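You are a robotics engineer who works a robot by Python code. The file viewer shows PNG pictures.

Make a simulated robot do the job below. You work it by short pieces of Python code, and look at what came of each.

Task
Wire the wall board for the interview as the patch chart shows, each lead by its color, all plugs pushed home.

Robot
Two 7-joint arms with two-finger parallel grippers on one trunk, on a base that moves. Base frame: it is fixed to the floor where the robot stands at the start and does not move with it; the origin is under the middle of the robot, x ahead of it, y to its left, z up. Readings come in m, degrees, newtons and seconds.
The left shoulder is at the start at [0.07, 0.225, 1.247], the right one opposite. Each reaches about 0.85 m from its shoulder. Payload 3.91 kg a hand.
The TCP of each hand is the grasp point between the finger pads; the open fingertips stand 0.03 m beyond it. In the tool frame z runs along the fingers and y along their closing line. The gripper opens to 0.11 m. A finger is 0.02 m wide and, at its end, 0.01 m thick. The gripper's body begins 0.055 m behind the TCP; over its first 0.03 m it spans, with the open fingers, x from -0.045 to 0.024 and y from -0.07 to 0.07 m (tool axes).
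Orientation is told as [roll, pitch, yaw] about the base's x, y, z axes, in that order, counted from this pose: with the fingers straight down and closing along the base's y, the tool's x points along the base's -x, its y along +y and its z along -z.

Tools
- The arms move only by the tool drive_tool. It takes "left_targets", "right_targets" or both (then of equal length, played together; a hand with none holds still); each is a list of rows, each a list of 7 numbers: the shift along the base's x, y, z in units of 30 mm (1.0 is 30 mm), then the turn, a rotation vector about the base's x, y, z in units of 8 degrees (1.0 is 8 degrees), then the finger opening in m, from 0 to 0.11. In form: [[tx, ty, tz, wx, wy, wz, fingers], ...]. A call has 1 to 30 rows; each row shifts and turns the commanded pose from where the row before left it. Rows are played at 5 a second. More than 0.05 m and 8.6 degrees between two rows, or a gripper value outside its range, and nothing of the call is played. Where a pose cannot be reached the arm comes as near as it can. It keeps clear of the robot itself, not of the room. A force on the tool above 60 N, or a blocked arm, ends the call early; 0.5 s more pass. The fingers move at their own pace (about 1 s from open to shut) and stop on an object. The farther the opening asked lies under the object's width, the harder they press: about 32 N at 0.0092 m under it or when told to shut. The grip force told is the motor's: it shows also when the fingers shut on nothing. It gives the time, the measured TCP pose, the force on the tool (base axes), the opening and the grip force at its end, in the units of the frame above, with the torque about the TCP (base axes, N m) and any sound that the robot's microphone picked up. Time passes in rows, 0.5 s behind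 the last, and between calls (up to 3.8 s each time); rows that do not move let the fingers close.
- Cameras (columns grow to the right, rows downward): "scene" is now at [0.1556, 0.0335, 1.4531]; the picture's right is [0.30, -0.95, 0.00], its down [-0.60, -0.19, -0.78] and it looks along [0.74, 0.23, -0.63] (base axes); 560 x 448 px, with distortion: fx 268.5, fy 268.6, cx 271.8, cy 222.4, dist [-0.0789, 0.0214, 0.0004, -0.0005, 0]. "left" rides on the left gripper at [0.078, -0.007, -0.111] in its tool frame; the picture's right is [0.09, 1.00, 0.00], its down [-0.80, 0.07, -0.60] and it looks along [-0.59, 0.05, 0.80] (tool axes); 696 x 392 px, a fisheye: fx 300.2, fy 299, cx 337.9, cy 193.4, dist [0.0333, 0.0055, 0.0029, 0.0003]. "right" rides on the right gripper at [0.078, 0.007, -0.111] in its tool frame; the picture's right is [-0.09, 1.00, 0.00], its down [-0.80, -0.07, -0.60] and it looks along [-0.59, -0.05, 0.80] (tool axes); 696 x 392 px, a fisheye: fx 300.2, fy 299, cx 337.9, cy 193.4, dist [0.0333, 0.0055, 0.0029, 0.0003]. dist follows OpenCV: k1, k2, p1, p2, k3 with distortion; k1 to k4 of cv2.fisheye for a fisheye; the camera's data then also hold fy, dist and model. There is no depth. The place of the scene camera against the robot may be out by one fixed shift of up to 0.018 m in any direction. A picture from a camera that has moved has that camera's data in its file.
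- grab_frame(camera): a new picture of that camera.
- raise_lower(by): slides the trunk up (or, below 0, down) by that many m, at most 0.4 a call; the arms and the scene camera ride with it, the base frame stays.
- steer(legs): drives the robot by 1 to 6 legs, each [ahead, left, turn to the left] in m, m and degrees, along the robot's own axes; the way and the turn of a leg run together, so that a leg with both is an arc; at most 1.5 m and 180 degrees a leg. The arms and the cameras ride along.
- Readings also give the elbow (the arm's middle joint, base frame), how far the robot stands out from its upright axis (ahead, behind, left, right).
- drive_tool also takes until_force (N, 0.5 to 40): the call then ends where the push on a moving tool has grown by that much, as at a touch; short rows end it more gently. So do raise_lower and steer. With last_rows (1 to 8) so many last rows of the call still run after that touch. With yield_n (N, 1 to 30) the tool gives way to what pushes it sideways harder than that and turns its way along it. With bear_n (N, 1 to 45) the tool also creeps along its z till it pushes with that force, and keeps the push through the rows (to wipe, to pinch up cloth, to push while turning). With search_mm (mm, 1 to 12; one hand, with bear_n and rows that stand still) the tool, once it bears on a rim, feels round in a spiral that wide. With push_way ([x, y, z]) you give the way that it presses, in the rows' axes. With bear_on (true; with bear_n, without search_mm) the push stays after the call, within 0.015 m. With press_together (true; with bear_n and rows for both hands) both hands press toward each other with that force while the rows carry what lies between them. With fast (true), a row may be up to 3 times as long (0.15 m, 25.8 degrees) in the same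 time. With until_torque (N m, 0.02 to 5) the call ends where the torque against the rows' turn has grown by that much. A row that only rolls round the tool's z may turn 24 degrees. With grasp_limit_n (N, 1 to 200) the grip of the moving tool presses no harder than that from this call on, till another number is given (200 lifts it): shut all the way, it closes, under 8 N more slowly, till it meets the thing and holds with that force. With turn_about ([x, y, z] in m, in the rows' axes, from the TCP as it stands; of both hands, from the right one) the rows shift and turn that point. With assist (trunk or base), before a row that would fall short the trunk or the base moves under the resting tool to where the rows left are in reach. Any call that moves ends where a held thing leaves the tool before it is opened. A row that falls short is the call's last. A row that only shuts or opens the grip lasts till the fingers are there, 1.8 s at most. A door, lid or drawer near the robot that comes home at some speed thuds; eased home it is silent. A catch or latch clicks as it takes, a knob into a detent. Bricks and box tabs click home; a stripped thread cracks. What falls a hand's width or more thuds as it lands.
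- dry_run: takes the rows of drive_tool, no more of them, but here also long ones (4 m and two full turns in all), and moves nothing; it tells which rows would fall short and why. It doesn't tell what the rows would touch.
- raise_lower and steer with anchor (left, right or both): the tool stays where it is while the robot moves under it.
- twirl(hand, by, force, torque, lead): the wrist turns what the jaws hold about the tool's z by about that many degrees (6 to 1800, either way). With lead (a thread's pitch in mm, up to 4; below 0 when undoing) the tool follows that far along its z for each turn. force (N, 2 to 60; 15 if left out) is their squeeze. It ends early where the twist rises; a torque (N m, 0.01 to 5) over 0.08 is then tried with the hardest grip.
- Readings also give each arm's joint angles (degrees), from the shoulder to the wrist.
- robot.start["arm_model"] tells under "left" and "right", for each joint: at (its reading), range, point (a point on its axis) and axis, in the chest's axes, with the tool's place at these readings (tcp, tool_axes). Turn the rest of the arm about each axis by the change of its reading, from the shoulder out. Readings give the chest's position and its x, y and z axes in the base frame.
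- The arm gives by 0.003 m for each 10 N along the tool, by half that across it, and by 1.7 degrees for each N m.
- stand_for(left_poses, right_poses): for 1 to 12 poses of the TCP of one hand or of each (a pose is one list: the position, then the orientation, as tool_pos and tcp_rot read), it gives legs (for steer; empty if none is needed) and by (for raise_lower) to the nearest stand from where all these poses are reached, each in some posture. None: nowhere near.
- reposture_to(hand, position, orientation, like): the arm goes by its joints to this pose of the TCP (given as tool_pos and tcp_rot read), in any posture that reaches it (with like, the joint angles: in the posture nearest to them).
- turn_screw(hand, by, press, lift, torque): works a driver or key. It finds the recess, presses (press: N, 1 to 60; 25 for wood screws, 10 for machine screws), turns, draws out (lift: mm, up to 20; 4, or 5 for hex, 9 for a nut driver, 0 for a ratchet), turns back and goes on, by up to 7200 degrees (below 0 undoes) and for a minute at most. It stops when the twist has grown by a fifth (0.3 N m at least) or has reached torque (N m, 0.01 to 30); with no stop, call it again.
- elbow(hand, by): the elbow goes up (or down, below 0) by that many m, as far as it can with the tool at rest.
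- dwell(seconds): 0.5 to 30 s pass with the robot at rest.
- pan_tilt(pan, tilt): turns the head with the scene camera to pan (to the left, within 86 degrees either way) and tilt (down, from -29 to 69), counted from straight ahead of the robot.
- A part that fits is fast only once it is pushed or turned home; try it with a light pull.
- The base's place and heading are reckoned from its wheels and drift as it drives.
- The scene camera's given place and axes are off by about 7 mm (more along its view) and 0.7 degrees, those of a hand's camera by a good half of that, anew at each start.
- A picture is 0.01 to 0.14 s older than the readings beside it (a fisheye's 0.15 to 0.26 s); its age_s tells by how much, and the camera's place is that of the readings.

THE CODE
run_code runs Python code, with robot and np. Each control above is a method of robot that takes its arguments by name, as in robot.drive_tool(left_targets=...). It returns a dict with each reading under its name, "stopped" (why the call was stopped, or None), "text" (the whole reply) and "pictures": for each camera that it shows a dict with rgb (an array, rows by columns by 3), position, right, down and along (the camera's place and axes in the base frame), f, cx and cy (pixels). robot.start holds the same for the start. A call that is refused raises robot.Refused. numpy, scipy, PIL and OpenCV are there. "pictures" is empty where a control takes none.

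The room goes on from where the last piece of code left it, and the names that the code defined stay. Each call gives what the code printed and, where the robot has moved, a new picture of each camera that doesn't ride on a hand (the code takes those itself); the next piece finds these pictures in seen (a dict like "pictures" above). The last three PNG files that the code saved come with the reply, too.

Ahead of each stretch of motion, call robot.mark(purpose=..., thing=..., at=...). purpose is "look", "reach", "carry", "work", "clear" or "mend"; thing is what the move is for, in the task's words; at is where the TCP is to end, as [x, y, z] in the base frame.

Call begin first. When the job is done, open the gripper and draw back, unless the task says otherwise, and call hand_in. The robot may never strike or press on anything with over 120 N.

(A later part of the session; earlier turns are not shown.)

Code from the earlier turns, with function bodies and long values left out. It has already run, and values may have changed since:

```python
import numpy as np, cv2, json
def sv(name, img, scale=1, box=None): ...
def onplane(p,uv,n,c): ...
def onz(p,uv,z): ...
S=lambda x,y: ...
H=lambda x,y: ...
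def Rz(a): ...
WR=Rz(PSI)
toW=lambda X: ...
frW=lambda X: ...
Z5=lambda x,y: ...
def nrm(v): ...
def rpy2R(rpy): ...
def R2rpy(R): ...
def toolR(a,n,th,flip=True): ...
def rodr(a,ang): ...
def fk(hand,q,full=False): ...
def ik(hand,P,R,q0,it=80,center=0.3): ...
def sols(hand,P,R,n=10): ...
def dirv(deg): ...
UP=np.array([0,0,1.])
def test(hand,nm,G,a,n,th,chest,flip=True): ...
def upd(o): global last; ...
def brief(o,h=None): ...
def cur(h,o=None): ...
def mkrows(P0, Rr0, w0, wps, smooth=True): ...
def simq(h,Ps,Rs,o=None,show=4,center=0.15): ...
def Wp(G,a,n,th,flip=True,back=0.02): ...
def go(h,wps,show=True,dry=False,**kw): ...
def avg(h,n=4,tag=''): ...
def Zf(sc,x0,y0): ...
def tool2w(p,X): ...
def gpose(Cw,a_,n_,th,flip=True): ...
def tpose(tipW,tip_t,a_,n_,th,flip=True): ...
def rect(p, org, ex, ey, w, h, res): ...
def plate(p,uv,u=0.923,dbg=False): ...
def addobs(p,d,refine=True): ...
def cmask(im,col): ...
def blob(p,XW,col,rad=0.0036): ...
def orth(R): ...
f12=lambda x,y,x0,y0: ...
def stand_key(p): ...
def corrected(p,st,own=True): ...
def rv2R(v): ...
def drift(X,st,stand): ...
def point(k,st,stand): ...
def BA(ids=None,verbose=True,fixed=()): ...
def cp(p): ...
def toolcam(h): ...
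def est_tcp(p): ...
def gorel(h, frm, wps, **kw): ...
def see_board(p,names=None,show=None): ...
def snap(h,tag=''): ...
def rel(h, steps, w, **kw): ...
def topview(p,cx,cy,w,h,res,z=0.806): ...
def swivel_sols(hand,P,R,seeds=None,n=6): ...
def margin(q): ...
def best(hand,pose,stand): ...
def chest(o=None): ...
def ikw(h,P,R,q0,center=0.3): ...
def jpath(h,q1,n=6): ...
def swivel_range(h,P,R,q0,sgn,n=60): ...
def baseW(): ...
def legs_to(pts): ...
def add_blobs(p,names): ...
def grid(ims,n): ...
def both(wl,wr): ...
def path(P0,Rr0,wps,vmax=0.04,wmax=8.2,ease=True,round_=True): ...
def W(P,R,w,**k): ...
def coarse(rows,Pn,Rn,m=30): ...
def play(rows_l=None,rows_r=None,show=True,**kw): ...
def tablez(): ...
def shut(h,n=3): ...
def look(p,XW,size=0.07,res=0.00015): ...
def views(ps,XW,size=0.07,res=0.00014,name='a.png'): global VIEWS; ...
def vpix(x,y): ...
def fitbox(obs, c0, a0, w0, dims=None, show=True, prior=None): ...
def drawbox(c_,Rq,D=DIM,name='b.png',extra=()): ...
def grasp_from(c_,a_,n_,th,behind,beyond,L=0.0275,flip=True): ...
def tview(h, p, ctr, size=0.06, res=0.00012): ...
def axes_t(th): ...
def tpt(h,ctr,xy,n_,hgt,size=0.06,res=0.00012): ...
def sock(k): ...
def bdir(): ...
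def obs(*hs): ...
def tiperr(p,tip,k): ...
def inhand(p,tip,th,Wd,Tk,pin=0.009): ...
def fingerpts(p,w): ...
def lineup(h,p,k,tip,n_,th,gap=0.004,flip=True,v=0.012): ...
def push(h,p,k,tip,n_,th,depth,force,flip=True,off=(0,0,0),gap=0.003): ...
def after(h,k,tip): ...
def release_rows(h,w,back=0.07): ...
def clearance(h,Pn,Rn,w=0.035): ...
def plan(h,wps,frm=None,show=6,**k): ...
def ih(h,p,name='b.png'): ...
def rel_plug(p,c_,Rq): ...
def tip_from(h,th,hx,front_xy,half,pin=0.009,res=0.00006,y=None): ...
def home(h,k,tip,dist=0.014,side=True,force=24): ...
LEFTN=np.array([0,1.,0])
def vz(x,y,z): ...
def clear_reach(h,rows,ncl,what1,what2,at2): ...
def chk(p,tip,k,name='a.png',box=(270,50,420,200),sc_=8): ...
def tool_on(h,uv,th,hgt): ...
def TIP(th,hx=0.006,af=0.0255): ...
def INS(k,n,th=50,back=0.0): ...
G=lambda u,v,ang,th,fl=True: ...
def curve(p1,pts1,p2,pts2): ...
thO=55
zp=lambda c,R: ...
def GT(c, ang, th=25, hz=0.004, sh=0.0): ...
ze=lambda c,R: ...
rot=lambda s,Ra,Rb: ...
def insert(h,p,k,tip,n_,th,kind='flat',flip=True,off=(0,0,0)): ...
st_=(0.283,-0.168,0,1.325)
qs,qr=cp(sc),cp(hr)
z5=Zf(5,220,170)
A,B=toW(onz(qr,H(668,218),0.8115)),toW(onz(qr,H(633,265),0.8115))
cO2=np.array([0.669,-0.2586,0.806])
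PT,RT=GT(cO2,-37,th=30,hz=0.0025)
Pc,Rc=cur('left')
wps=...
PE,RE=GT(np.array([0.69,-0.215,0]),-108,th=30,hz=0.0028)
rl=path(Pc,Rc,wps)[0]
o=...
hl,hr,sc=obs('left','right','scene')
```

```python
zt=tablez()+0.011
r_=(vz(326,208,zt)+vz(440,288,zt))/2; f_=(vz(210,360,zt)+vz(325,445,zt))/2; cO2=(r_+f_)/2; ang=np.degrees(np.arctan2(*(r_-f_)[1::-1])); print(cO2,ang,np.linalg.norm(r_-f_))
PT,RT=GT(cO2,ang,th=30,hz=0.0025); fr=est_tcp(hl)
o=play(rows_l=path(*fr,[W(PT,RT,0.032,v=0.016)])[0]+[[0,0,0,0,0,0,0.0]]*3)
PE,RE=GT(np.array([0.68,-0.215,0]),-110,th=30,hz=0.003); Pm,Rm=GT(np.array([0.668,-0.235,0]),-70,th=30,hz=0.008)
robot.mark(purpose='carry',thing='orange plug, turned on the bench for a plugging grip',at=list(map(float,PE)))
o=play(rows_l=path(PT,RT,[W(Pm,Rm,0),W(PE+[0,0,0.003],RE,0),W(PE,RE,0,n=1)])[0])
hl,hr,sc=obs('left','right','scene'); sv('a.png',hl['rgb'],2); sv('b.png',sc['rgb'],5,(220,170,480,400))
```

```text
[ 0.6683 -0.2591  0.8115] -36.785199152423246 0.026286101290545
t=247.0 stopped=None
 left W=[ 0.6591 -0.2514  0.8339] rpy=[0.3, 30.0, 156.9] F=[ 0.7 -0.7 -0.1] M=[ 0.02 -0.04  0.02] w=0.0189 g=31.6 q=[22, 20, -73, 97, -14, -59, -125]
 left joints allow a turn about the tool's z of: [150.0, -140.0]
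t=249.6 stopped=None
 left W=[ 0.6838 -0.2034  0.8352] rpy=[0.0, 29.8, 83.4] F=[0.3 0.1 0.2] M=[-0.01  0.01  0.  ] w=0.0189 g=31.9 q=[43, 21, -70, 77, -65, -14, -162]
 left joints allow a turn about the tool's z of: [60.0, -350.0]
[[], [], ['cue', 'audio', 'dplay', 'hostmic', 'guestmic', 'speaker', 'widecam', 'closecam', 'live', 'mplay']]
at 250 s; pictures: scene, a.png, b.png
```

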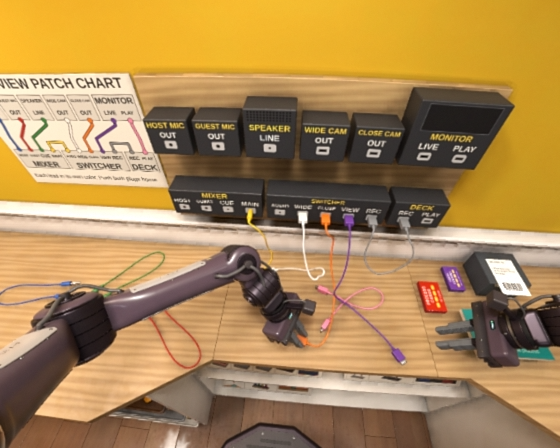

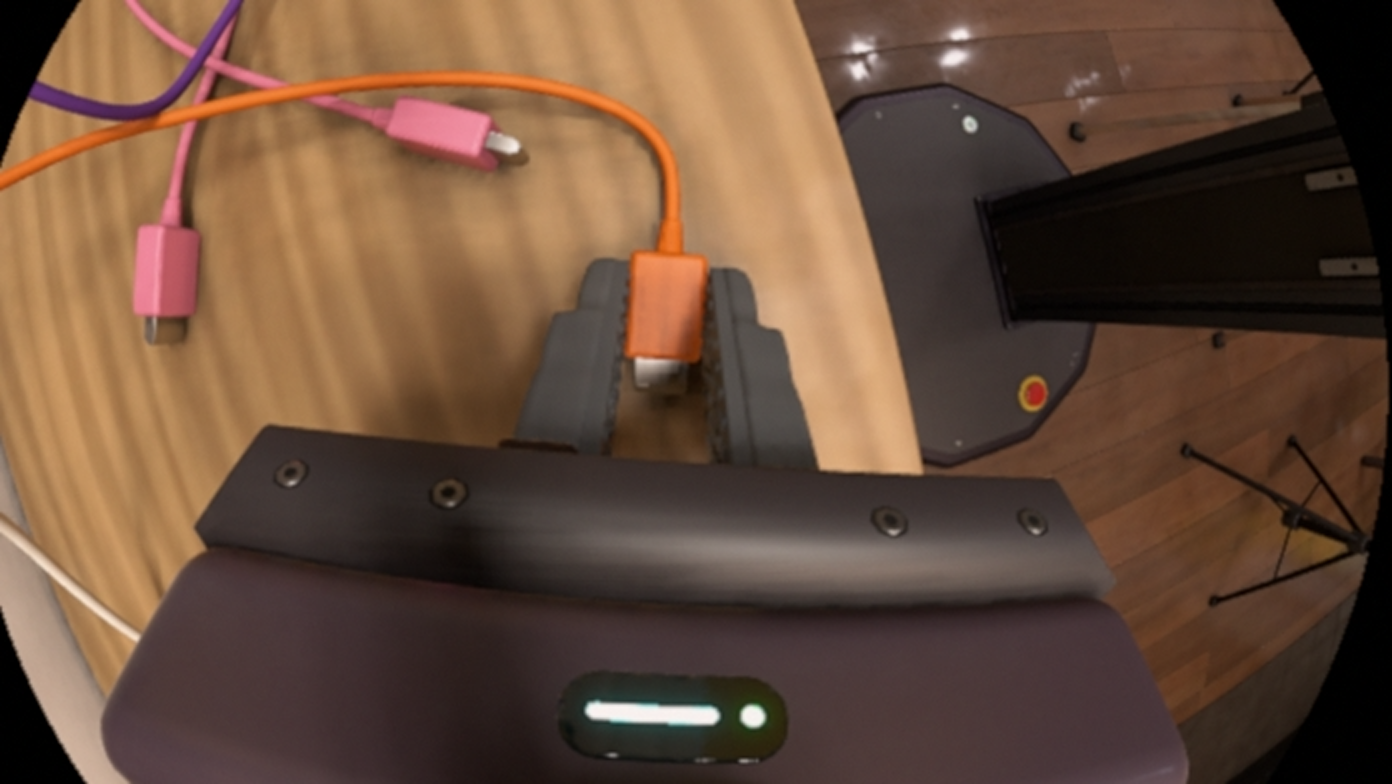

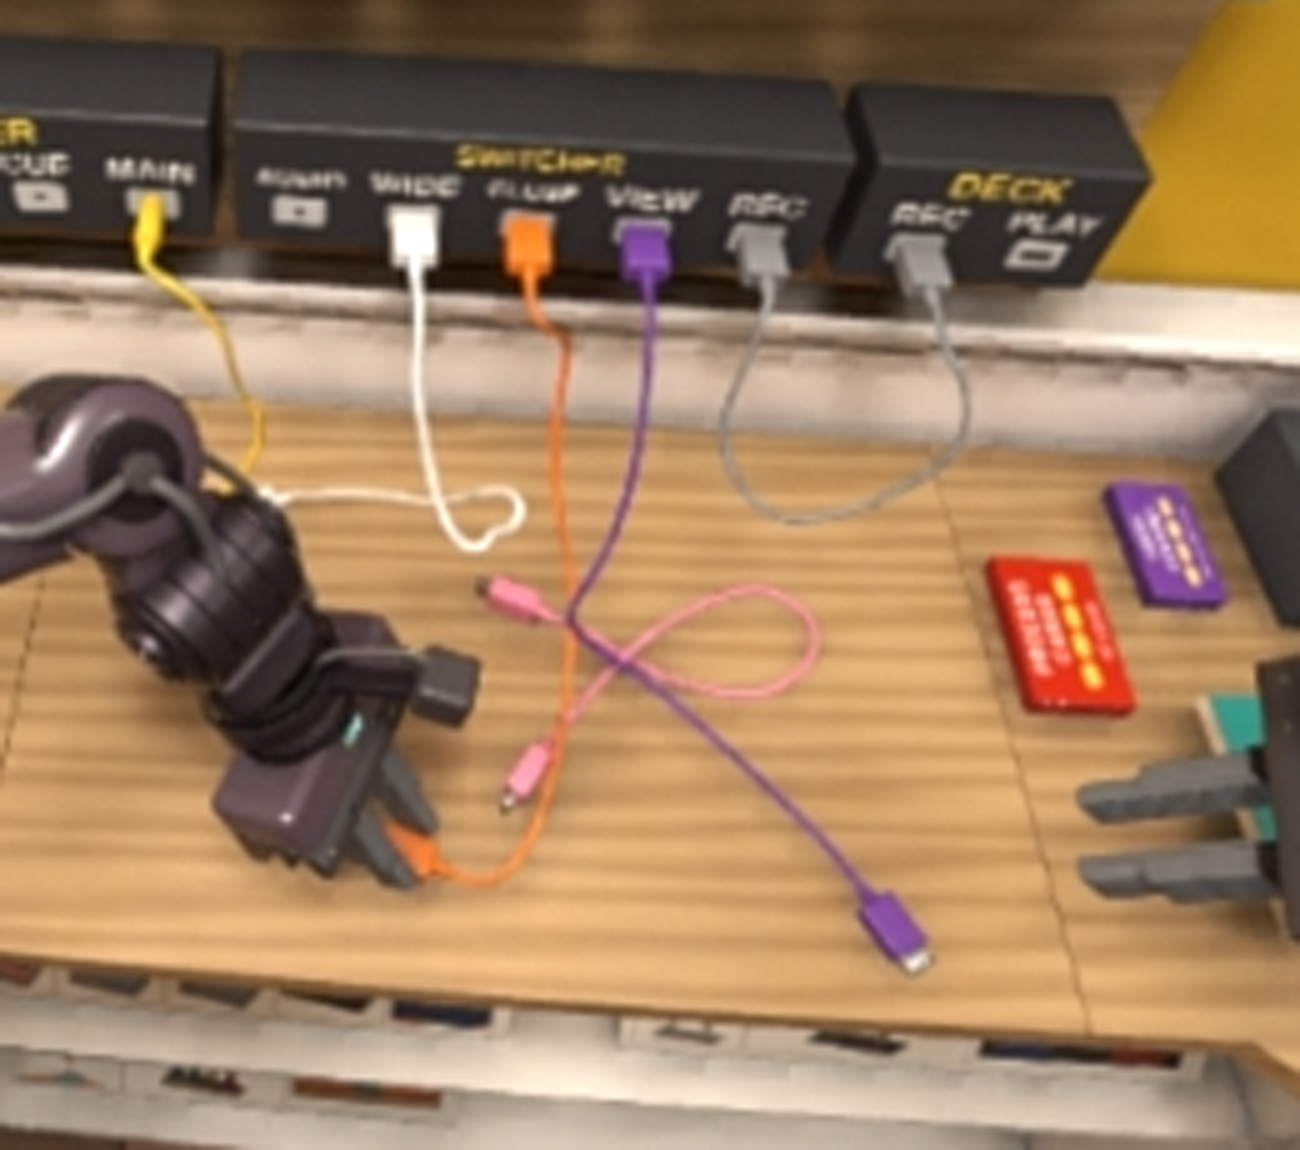

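```python
qs=cp(sc); A,B=toW(onz(qs,z5(280,498),0.808)),toW(onz(qs,z5(233,513),0.808)); cW=(A+B)/2; print(cW,np.degrees(np.arctan2(*(B-A)[1::-1])))
Pc,Rc=cur('left'); PW,RW=GT(cW,-68,th=45,hz=0.0025)
rl=plan('left',[W(Pc,Rc,0.027,n=2),W(Pc-0.04*Rc[:,2],Rc,0.03,v=0.02),W(PW+frW([-0.06,0.03,0.08]),RW,0.034)],show=3)
cP2=np.array([0.659,-0.457,0.806]); PT,RT=GT(cP2,33,th=12,hz=0.0025)
PE,RE=GT(np.array([0.70,-0.375,0]),-108,th=12,hz=0.003); Pm,Rm=GT(np.array([0.675,-0.42,0]),-40,th=12,hz=0.008)
plan('right',[W(PT+[0,0,0.045],RT,0.032),W(PT,RT,0.032),W(Pm,Rm,0),W(PE,RE,0)],show=3)
rr=path(*cur('right'),[W(PT+[0,0,0.045],RT,0.032,v=0.02)])[0]
```

```text
[ 0.878  -0.1201  0.808 ] 115.63945577107555
10 rows; every row is in reach
clear: body-board 0.048 (row 10), fingers-board 0.100, body-table 0.061, fingers-table 0.004
0 [  49   22  -80   78  -60   -8 -158] 0.0 elb [0.57 0.15 1.14]
3 [  61   24  -97   83  -51    2 -148] 0.0 elb [0.6  0.16 1.19]
6 [  65   35  -98   89  -43    6 -140] 0.0 elb [0.59 0.21 1.22]
9 [  60   46  -91   90  -33    7 -130] 0.0 elb [0.55 0.25 1.22]
10 [  58   49  -88   89  -30    6 -127] 0.0 elb [0.54 0.26 1.21]
25 rows; every row is in reach
clear: body-board 0.142 (row 25), fingers-board 0.212, body-table 0.079, fingers-table 0.003
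0 [  65   91  -95  106  -44   23 -149] 0.0 elb [ 0.37 -0.7   1.32]
3 [  49   87  -83  114  -41   -1 -123] 0.0 elb [ 0.39 -0.7   1.3 ]
6 [ 42  74 -76 114 -52 -23 -95] 0.0 elb [ 0.43 -0.68  1.25]
9 [ 34  68 -72 108 -47 -30 -85] 0.0 elb [ 0.43 -0.67  1.22]
12 [ 31  63 -67 108 -54 -39 -59] 0.0 elb [ 0.44 -0.66  1.2 ]
15 [ 31  56 -64 106 -64 -46 -29] 0.0 elb [ 0.46 -0.64  1.17]
18 [ 37  48 -67 100 -75 -47   3] 0.0 elb [ 0.49 -0.61  1.16]
21 [ 48  42 -78  94 -81 -41  35] 0.0 elb [ 0.53 -0.58  1.17]
24 [ 57  36 -88  87 -81 -32  61] 0.0 elb [ 0.57 -0.56  1.19]
25 [ 59  35 -90  85 -81 -28  69] 0.0 elb [ 0.58 -0.55  1.19]
at 250 s; pictures: scene
```

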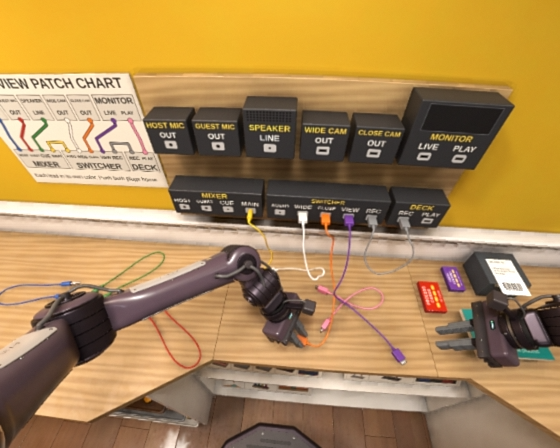

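```python
Pw=frW([0.76,-0.04,0.92]); Rw=WR@toolR(dirv(-55),UP,50)
rl=plan('left',[W(Pc,Rc,0.027,n=2),W(Pc-0.04*Rc[:,2],Rc,0.03,v=0.02),W(Pw,Rw,0.032)],show=0)
robot.mark(purpose='reach',thing='purple lead, second plug (to turn it)',at=list(map(float,PT)))
o=play(rows_l=rl,rows_r=rr)
hl,hr,sc=obs('left','right','scene'); views([cp(hr),cp(sc)],cP2,0.09,0.00014); sv('b.png',sc['rgb'],5,(220,170,480,400)); sv('c.png',hl['rgb'],2)
```

```text
12 rows; every row is in reach
clear: body-board 0.106 (row 12), fingers-board 0.130, body-table 0.061, fingers-table 0.004
t=253.0 stopped=None
 left W=[ 0.7594 -0.0408  0.9193] rpy=[-0.1, 50.0, 138.4] F=[-0.8 -0.1  0.1] M=[ 0.01  0.04 -0.03] w=0.0323 g=0.1 q=[18, 56, -48, 106, -30, -8, -134]
 right W=[ 0.6567 -0.4561  0.8809] rpy=[0.3, 12.1, -133.4] F=[-0.6 -0.3  0.3] M=[0.01 0.01 0.01] w=0.0318 g=0.1 q=[66, 75, -103, 116, -46, -21, -92]
 left joints allow a turn about the tool's z of: [40.0, -340.0] | right joints allow a turn about the tool's z of: [260.0, -80.0]
[[], [], ['host', 'cue', 'audio', 'dplay', 'hostmic', 'guestmic', 'speaker', 'widecam', 'closecam', 'live', 'mplay']]
at 253 s; pictures: scene, a.png, b.png, c.png
```

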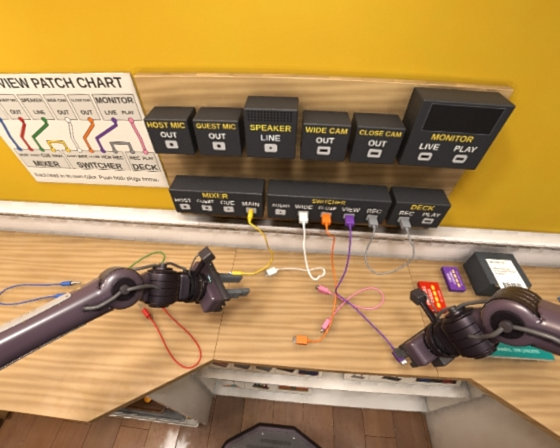

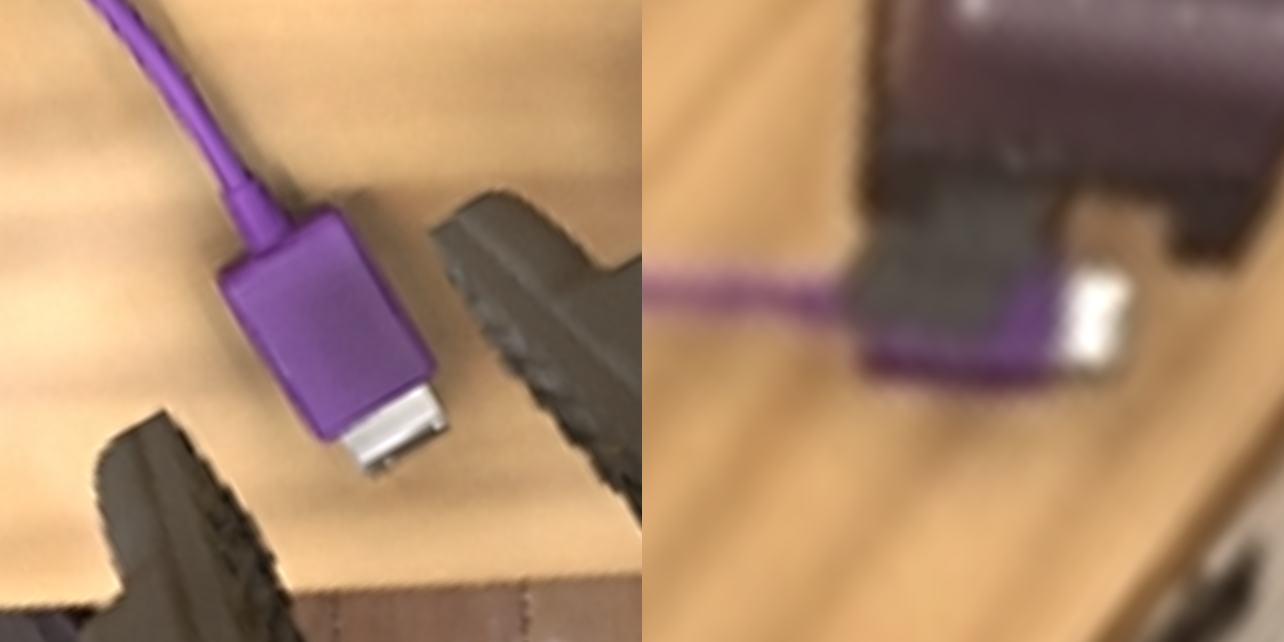

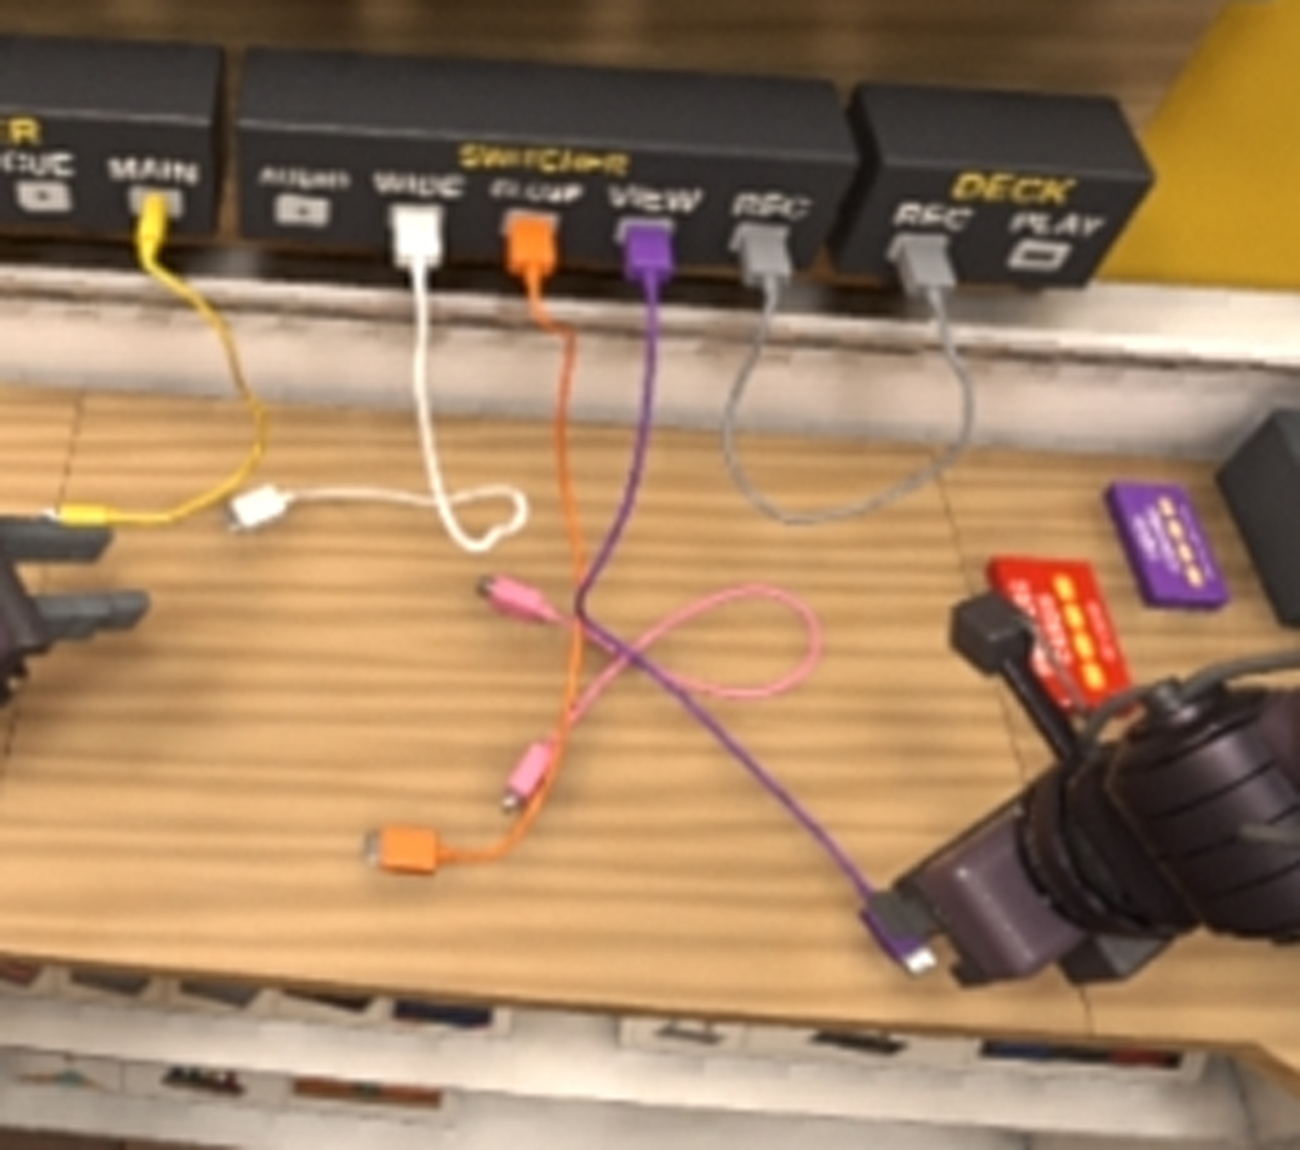

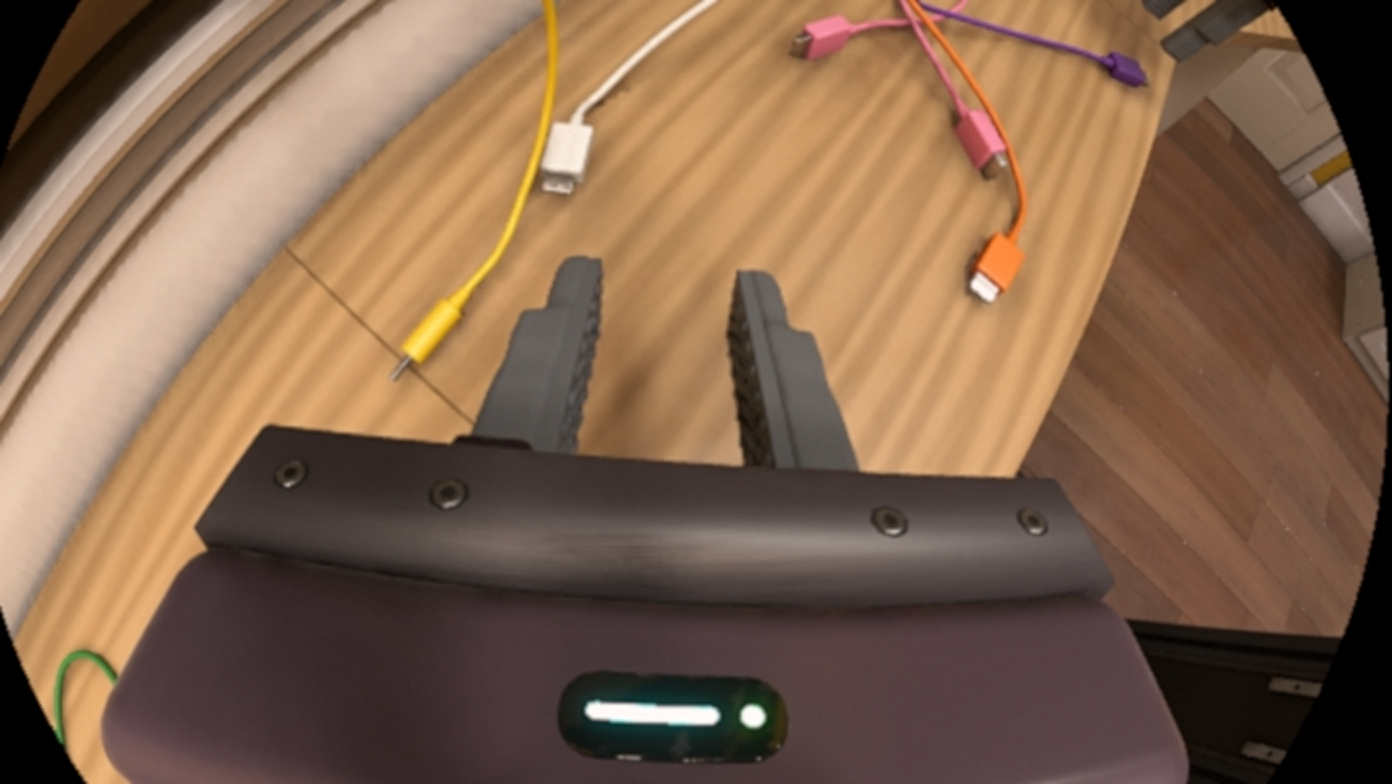

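```python
r_=(vz(215,275,zt)+vz(335,203,zt))/2; f_=(vz(320,445,zt)+vz(440,373,zt))/2; cP2=(r_+f_)/2; ang=np.degrees(np.arctan2(*(r_-f_)[1::-1])); print(cP2,ang,np.linalg.norm(r_-f_))
PT,RT=GT(cP2,ang,th=12,hz=0.0025,sh=0.003); fr=est_tcp(hr)
o=play(rows_r=path(*fr,[W(PT,RT,0.032,v=0.016)])[0]+[[0,0,0,0,0,0,0.0]]*3)
PE,RE=GT(np.array([0.695,-0.385,0]),-108,th=12,hz=0.003,sh=0.003); Pm,Rm=GT(np.array([0.672,-0.425,0]),-40,th=12,hz=0.008,sh=0.003)
rr=plan('right',[W(Pm,Rm,0),W(PE+[0,0,0.003],RE,0),W(PE,RE,0,n=1)],frm=(PT,RT),show=0)
```

```text
[ 0.6594 -0.4574  0.8115] 31.01071355594162 0.02809228459768389
t=255.1 stopped=None
 right W=[ 0.656  -0.4608  0.8325] rpy=[-0.4, 11.8, -136.0] F=[-1.3 -0.5  0.6] M=[-0.01  0.02  0.01] w=0.0190 g=32.2 q=[64, 70, -109, 109, -38, -21, -93]
 right joints allow a turn about the tool's z of: [270.0, -80.0]
18 rows; every row is in reach
clear: body-board 0.144 (row 17), fingers-board 0.221, body-table 0.079, fingers-table 0.003
at 255 s; pictures: scene
```

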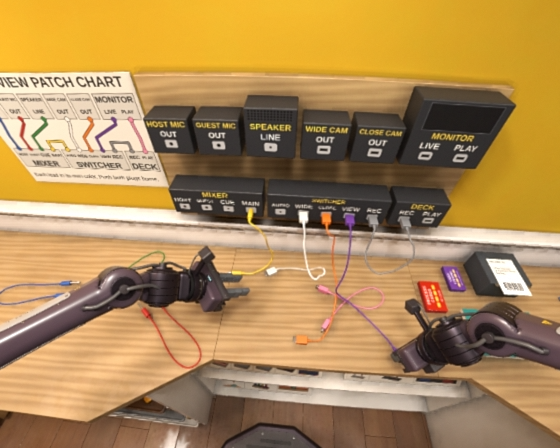

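```python
robot.mark(purpose='carry',thing='purple plug, turned on the bench for a plugging grip',at=list(map(float,PE)))
o=play(rows_r=rr)
hl,hr,sc=obs('left','right','scene'); sv('a.png',hr['rgb'],2); sv('b.png',sc['rgb'],5,(220,170,480,400)); sv('c.png',hl['rgb'],4,(380,0,696,200))
```

```text
t=259.0 stopped=None
 right W=[ 0.6973 -0.3814  0.8339] rpy=[0.0, 12.2, 85.3] F=[-0.8  0.6 -0.1] M=[ 0.02 -0.01 -0.02] w=0.0189 g=31.9 q=[66, 36, -102, 88, -75, -22, 72]
 right joints allow a turn about the tool's z of: [100.0, -260.0]
[[], [], ['audio', 'dplay', 'hostmic', 'guestmic', 'speaker', 'widecam', 'closecam', 'live', 'mplay']]
at 259 s; pictures: scene, a.png, b.png, c.png
```

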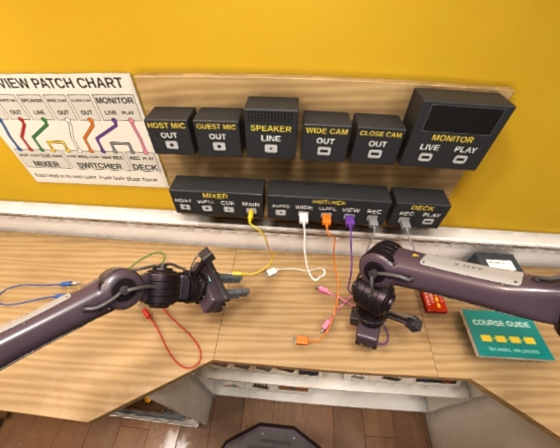

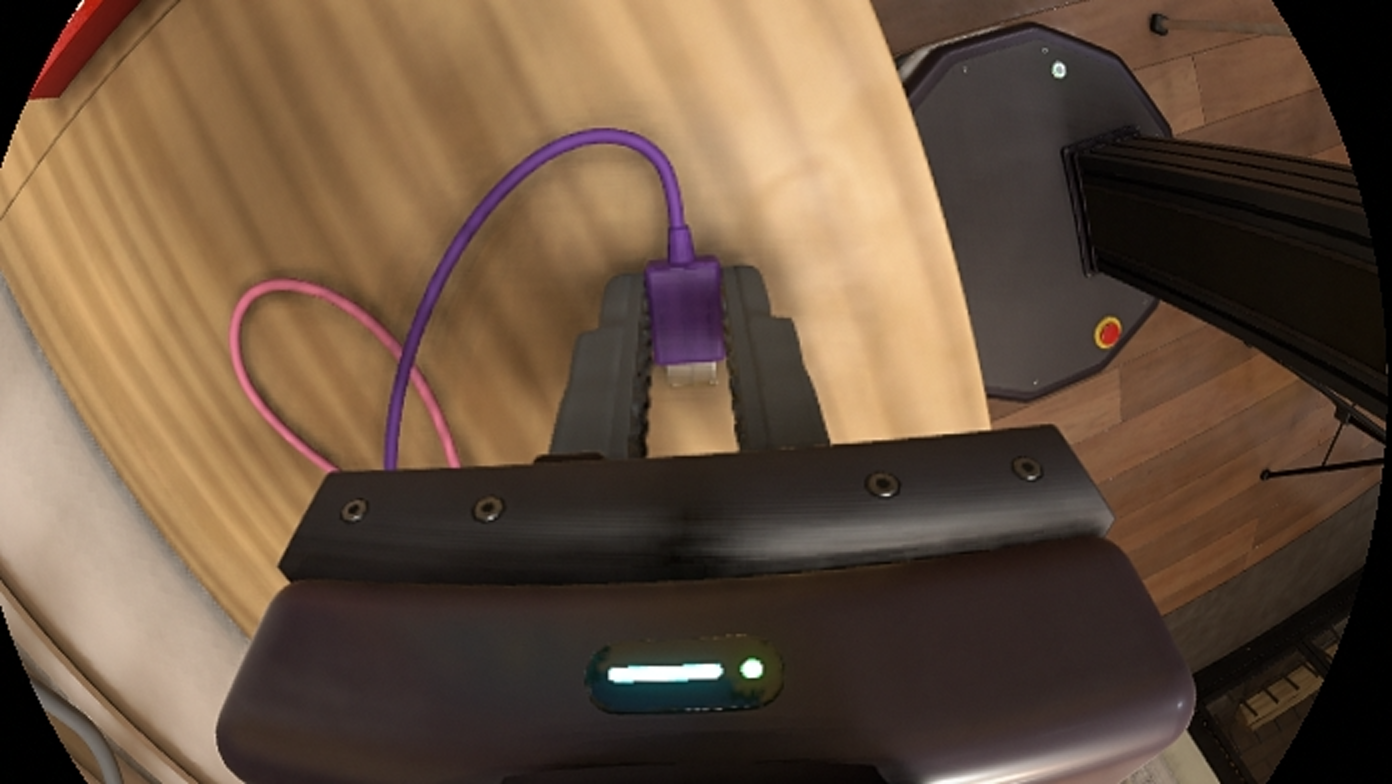

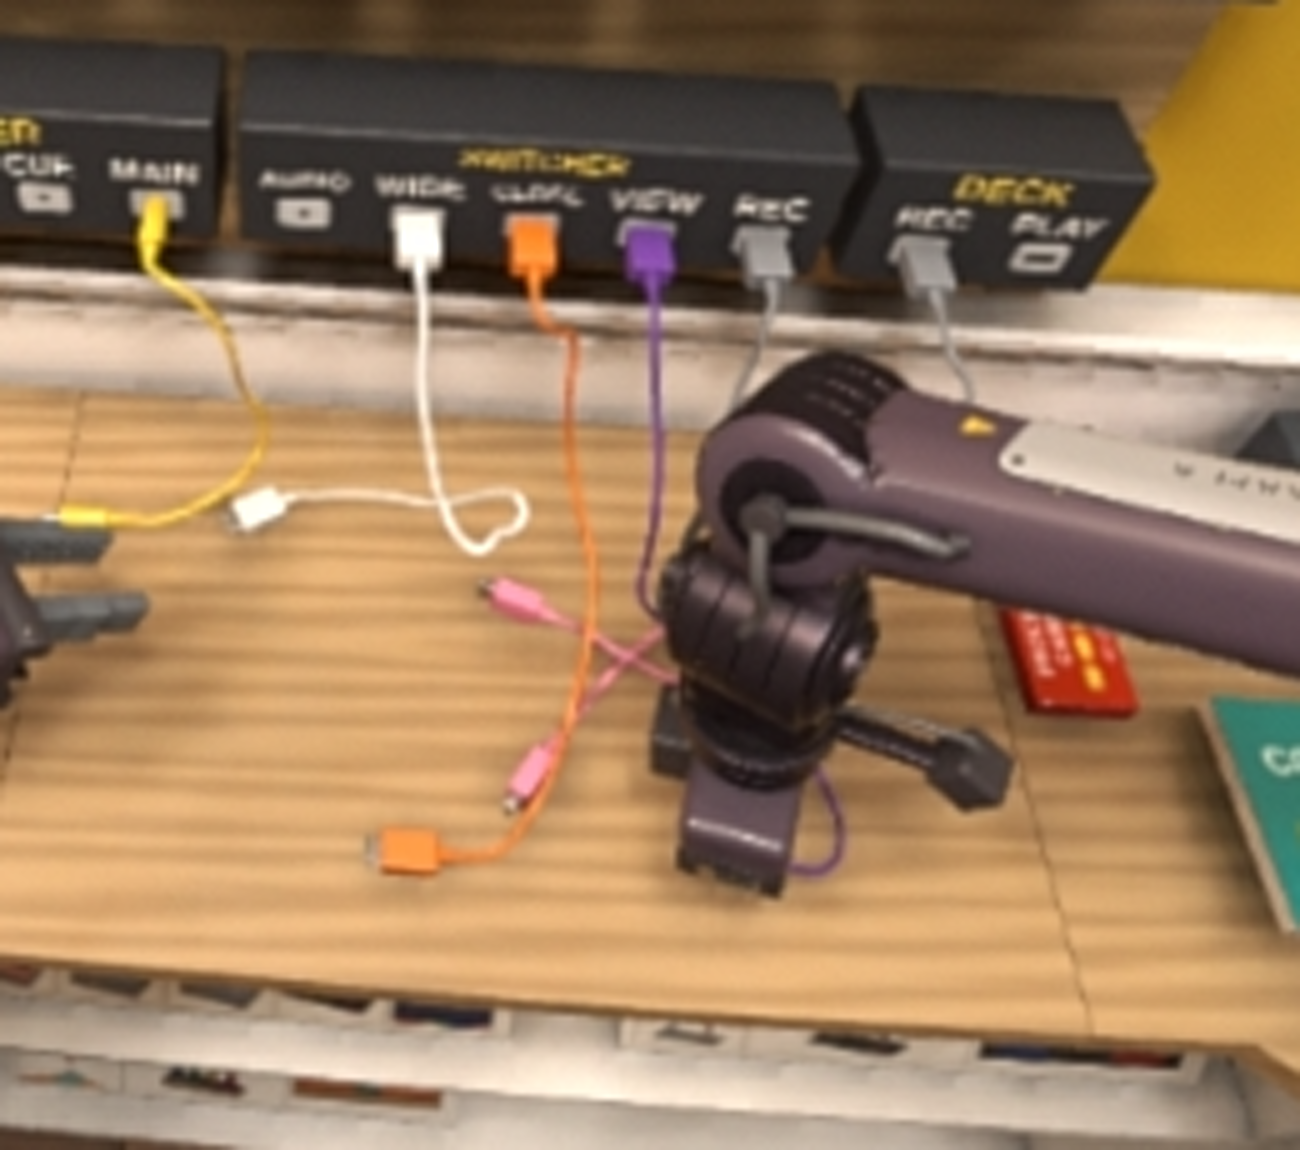

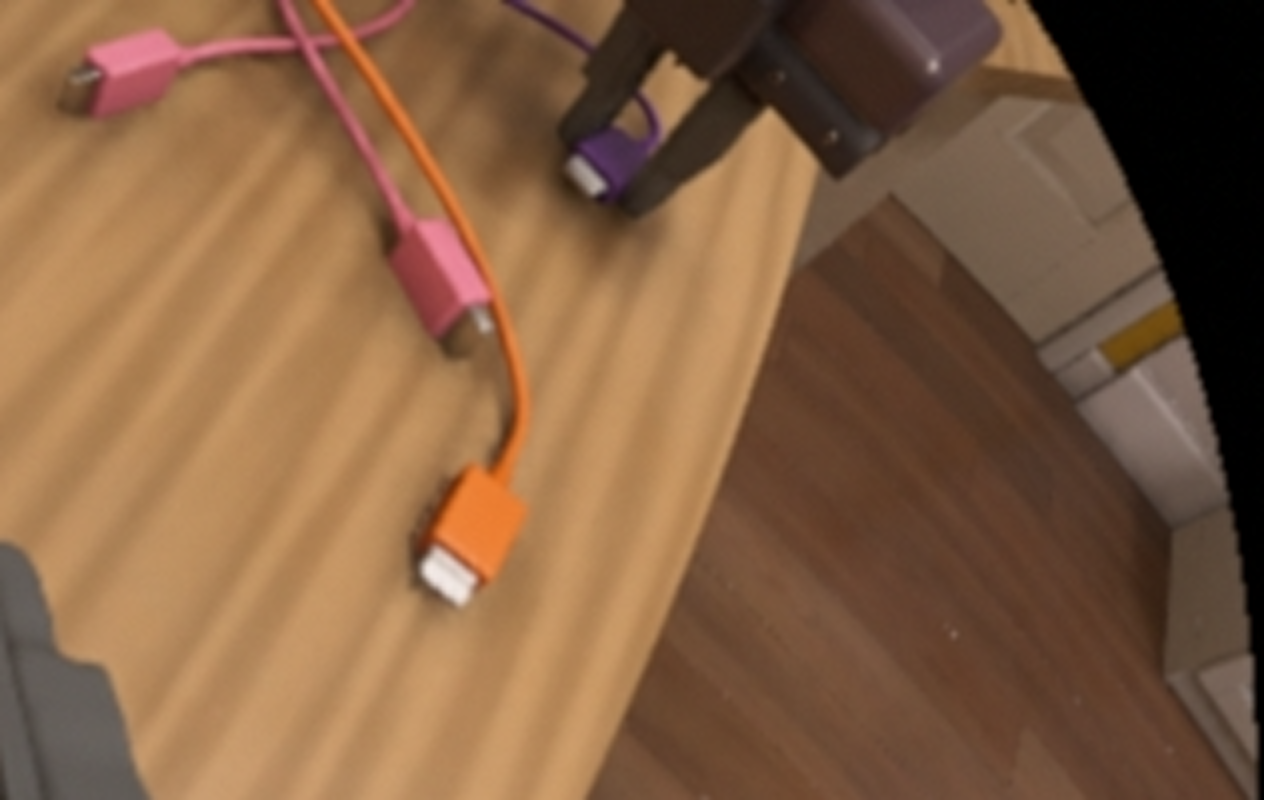

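```python
ql=cp(hl); z4=Zf(4,380,0)
r_=(toW(onz(ql,z4(475,465),zt))+toW(onz(ql,z4(530,512),zt)))/2; f_=(toW(onz(ql,z4(425,535),zt))+toW(onz(ql,z4(488,583),zt)))/2
cO2=np.r_[((r_+f_)/2)[:2],tablez()+0.0055]; angO=np.degrees(np.arctan2(*(f_-r_)[1::-1])); print(cO2,angO)
PO,ROg=grasp_from(cO2,dirv(90),UP,thO,0.0165,0.003,L=0.027)
Pc,Rc=cur('right')
Rm=WR@toolR(dirv(0),UP,25)
wps=[W(Pc,Rc,0.027,n=2),W(Pc-0.04*Rc[:,2],Rc,0.03,v=0.02),W(frW([0.66,-0.33,0.91]),Rm,0.03,tw=-105),W(PO+frW([0,-0.015,0.045]),ROg,0.03,tw=-60)]
rr=plan('right',wps,show=3)
```

```text
[ 0.6788 -0.2138  0.806 ] 86.84704784848174
30 rows; every row is in reach
clear: body-board 0.130 (row 4), fingers-board 0.214, body-table 0.068, fingers-table 0.002
0 [  66   36 -102   87  -75  -22   72] 0.0 elb [ 0.59 -0.55  1.22]
3 [  68   36 -101   90  -78  -21   74] 0.0 elb [ 0.59 -0.55  1.23]
6 [  73   38 -105   98  -76  -22   65] 0.0 elb [ 0.59 -0.56  1.25]
9 [  73   42 -105  106  -72  -28   44] 0.0 elb [ 0.58 -0.58  1.25]
12 [  71   46 -103  113  -69  -37   21] 0.0 elb [ 0.57 -0.6   1.25]
15 [ 65  50 -99 119 -65 -45  -5] 0.0 elb [ 0.54 -0.61  1.23]
18 [ 57  54 -94 124 -56 -54 -37] 0.0 elb [ 0.52 -0.63  1.22]
21 [ 48  62 -87 122 -36 -39 -79] 0.0 elb [ 0.47 -0.65  1.22]
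24 [  41   63  -80  117  -31  -20 -106] 0.0 elb [ 0.46 -0.65  1.21]
27 [  39   60  -79  107  -31    0 -129] 0.0 elb [ 0.47 -0.64  1.2 ]
30 [  44   54  -85   95  -30   20 -150] 0.0 elb [ 0.49 -0.62  1.19]
at 259 s; pictures: scene
```

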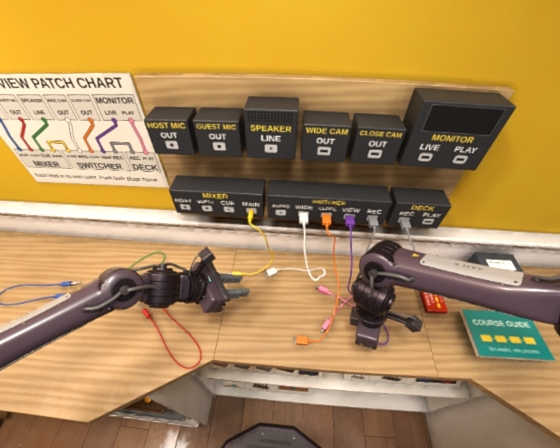

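```python
o=clear_reach('right',rr,4,'purple plug on the bench','orange lead, second plug',PO)
hr,hl,sc=obs('right','left','scene'); views([cp(hr),cp(hl)],cO2,0.07,0.0001); sv('b.png',sc['rgb'],5,(220,170,480,400))
```

```text
t=266.4 stopped=None
 right W=[ 0.6777 -0.2492  0.8751] rpy=[0.0, 55.0, -76.3] F=[0.2 0.8 0.4] M=[ 0.    0.01 -0.04] w=0.0315 g=4.0 q=[71, 50, -124, 98, -5, 23, -135]
 right joints allow a turn about the tool's z of: [340.0, -50.0]
[[], [], ['cue', 'audio', 'dplay', 'hostmic', 'guestmic', 'speaker', 'widecam', 'closecam', 'live', 'mplay']]
at 266 s; pictures: scene, a.png, b.png
```

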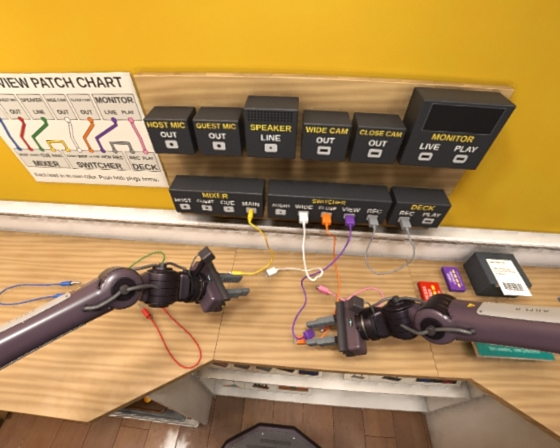

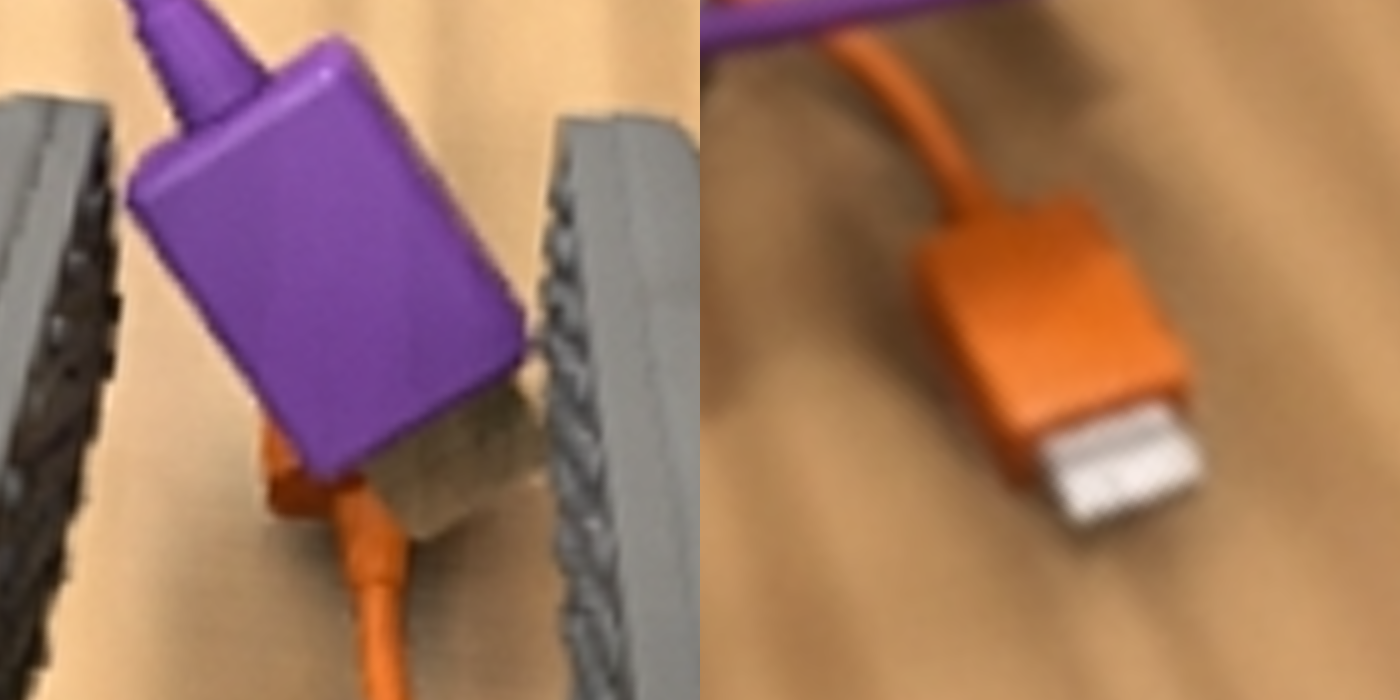

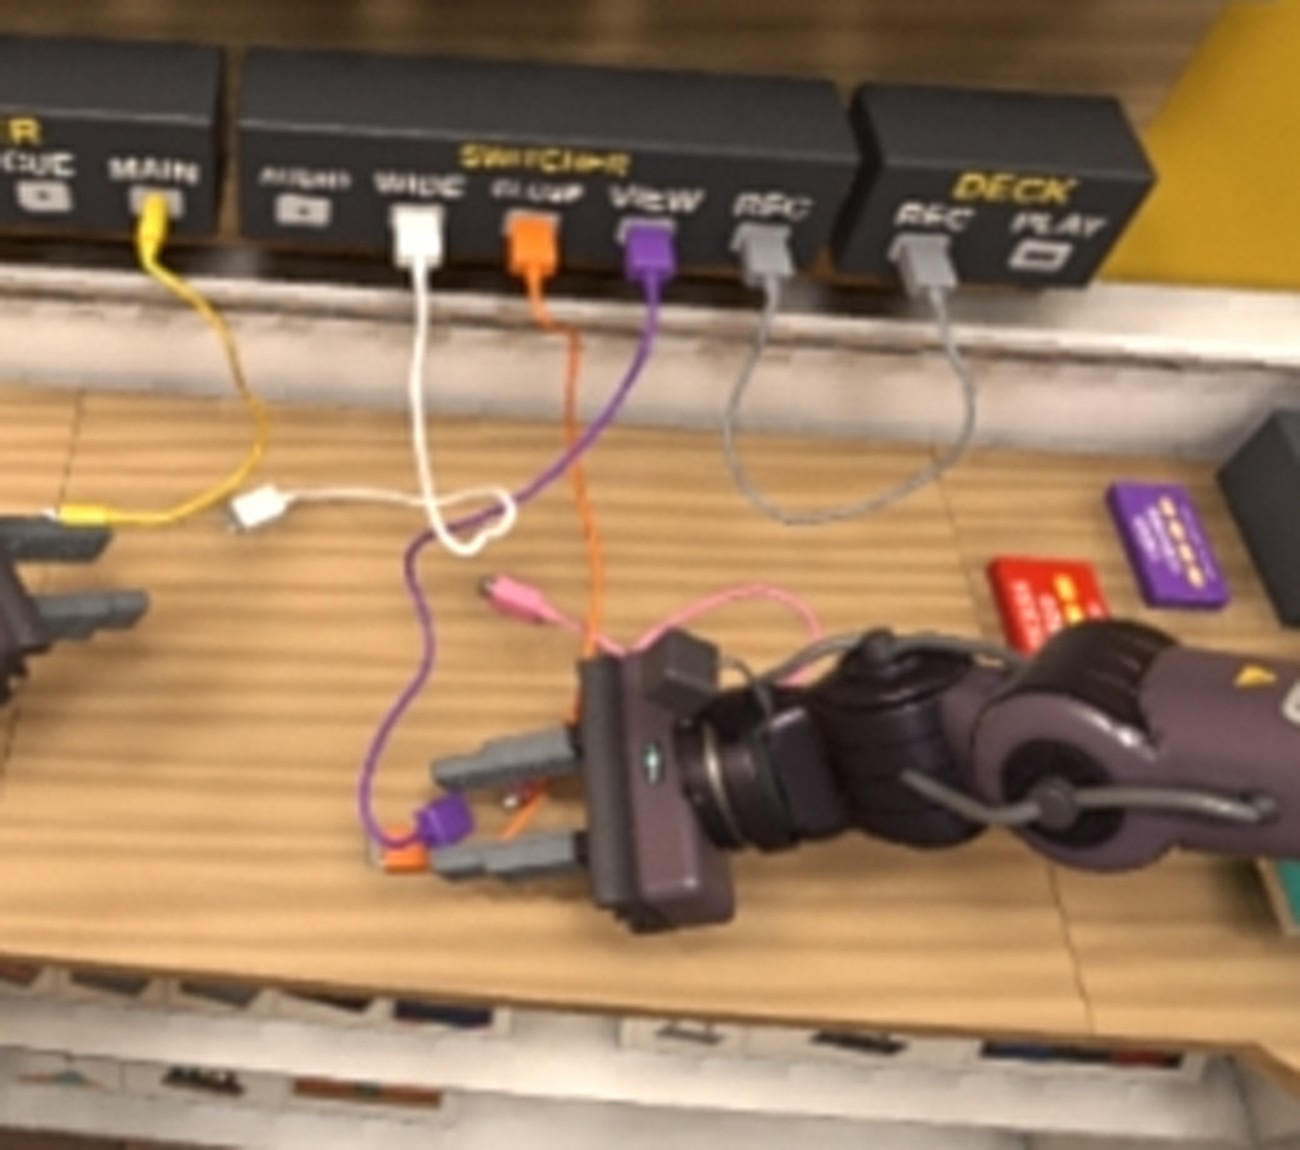

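```python
sv('a.png',hl['rgb'],2); sv('b.png',hr['rgb'],2)
for s_ in [(0.283,-0.168,0,1.17),(0.283,-0.168,0,1.25),(0.283,-0.168,0,1.40),(0.283,-0.168,-10,1.325),(0.283,-0.168,-20,1.325),(0.283,-0.28,0,1.325),(0.33,-0.25,-10,1.325)]:
    print(s_,best('left',INS('live',UP,55),s_),best('left',INS('live',UP,60),s_))
print(best('left',INS('live',LEFTN,58),st_))
```

```text
(0.283, -0.168, 0, 1.17) (-99, None) (-99, None)
(0.283, -0.168, 0, 1.25) (-99, None) (-99, None)
(0.283, -0.168, 0, 1.4) (-99, None) (-99, None)
(0.283, -0.168, -10, 1.325) (7, [69, -15, -54, 65, -33, -93, -86]) (10, [70, -13, -60, 68, -32, -92, -82])
(0.283, -0.168, -20, 1.325) (14, [63, -3, -49, 78, -28, -101, -91]) (15, [65, 0, -55, 80, -28, -100, -87])
(0.283, -0.28, 0, 1.325) (12, [61, -10, -51, 81, -35, -94, -93]) (16, [63, -7, -57, 84, -35, -92, -88])
(0.33, -0.25, -10, 1.325) (9, [56, -3, -52, 95, -23, -106, -100]) (10, [58, 0, -57, 96, -24, -104, -94])
(22, [62, 0, -85, 82, 27, -42, -39])
at 266 s; pictures: a.png, b.png
```

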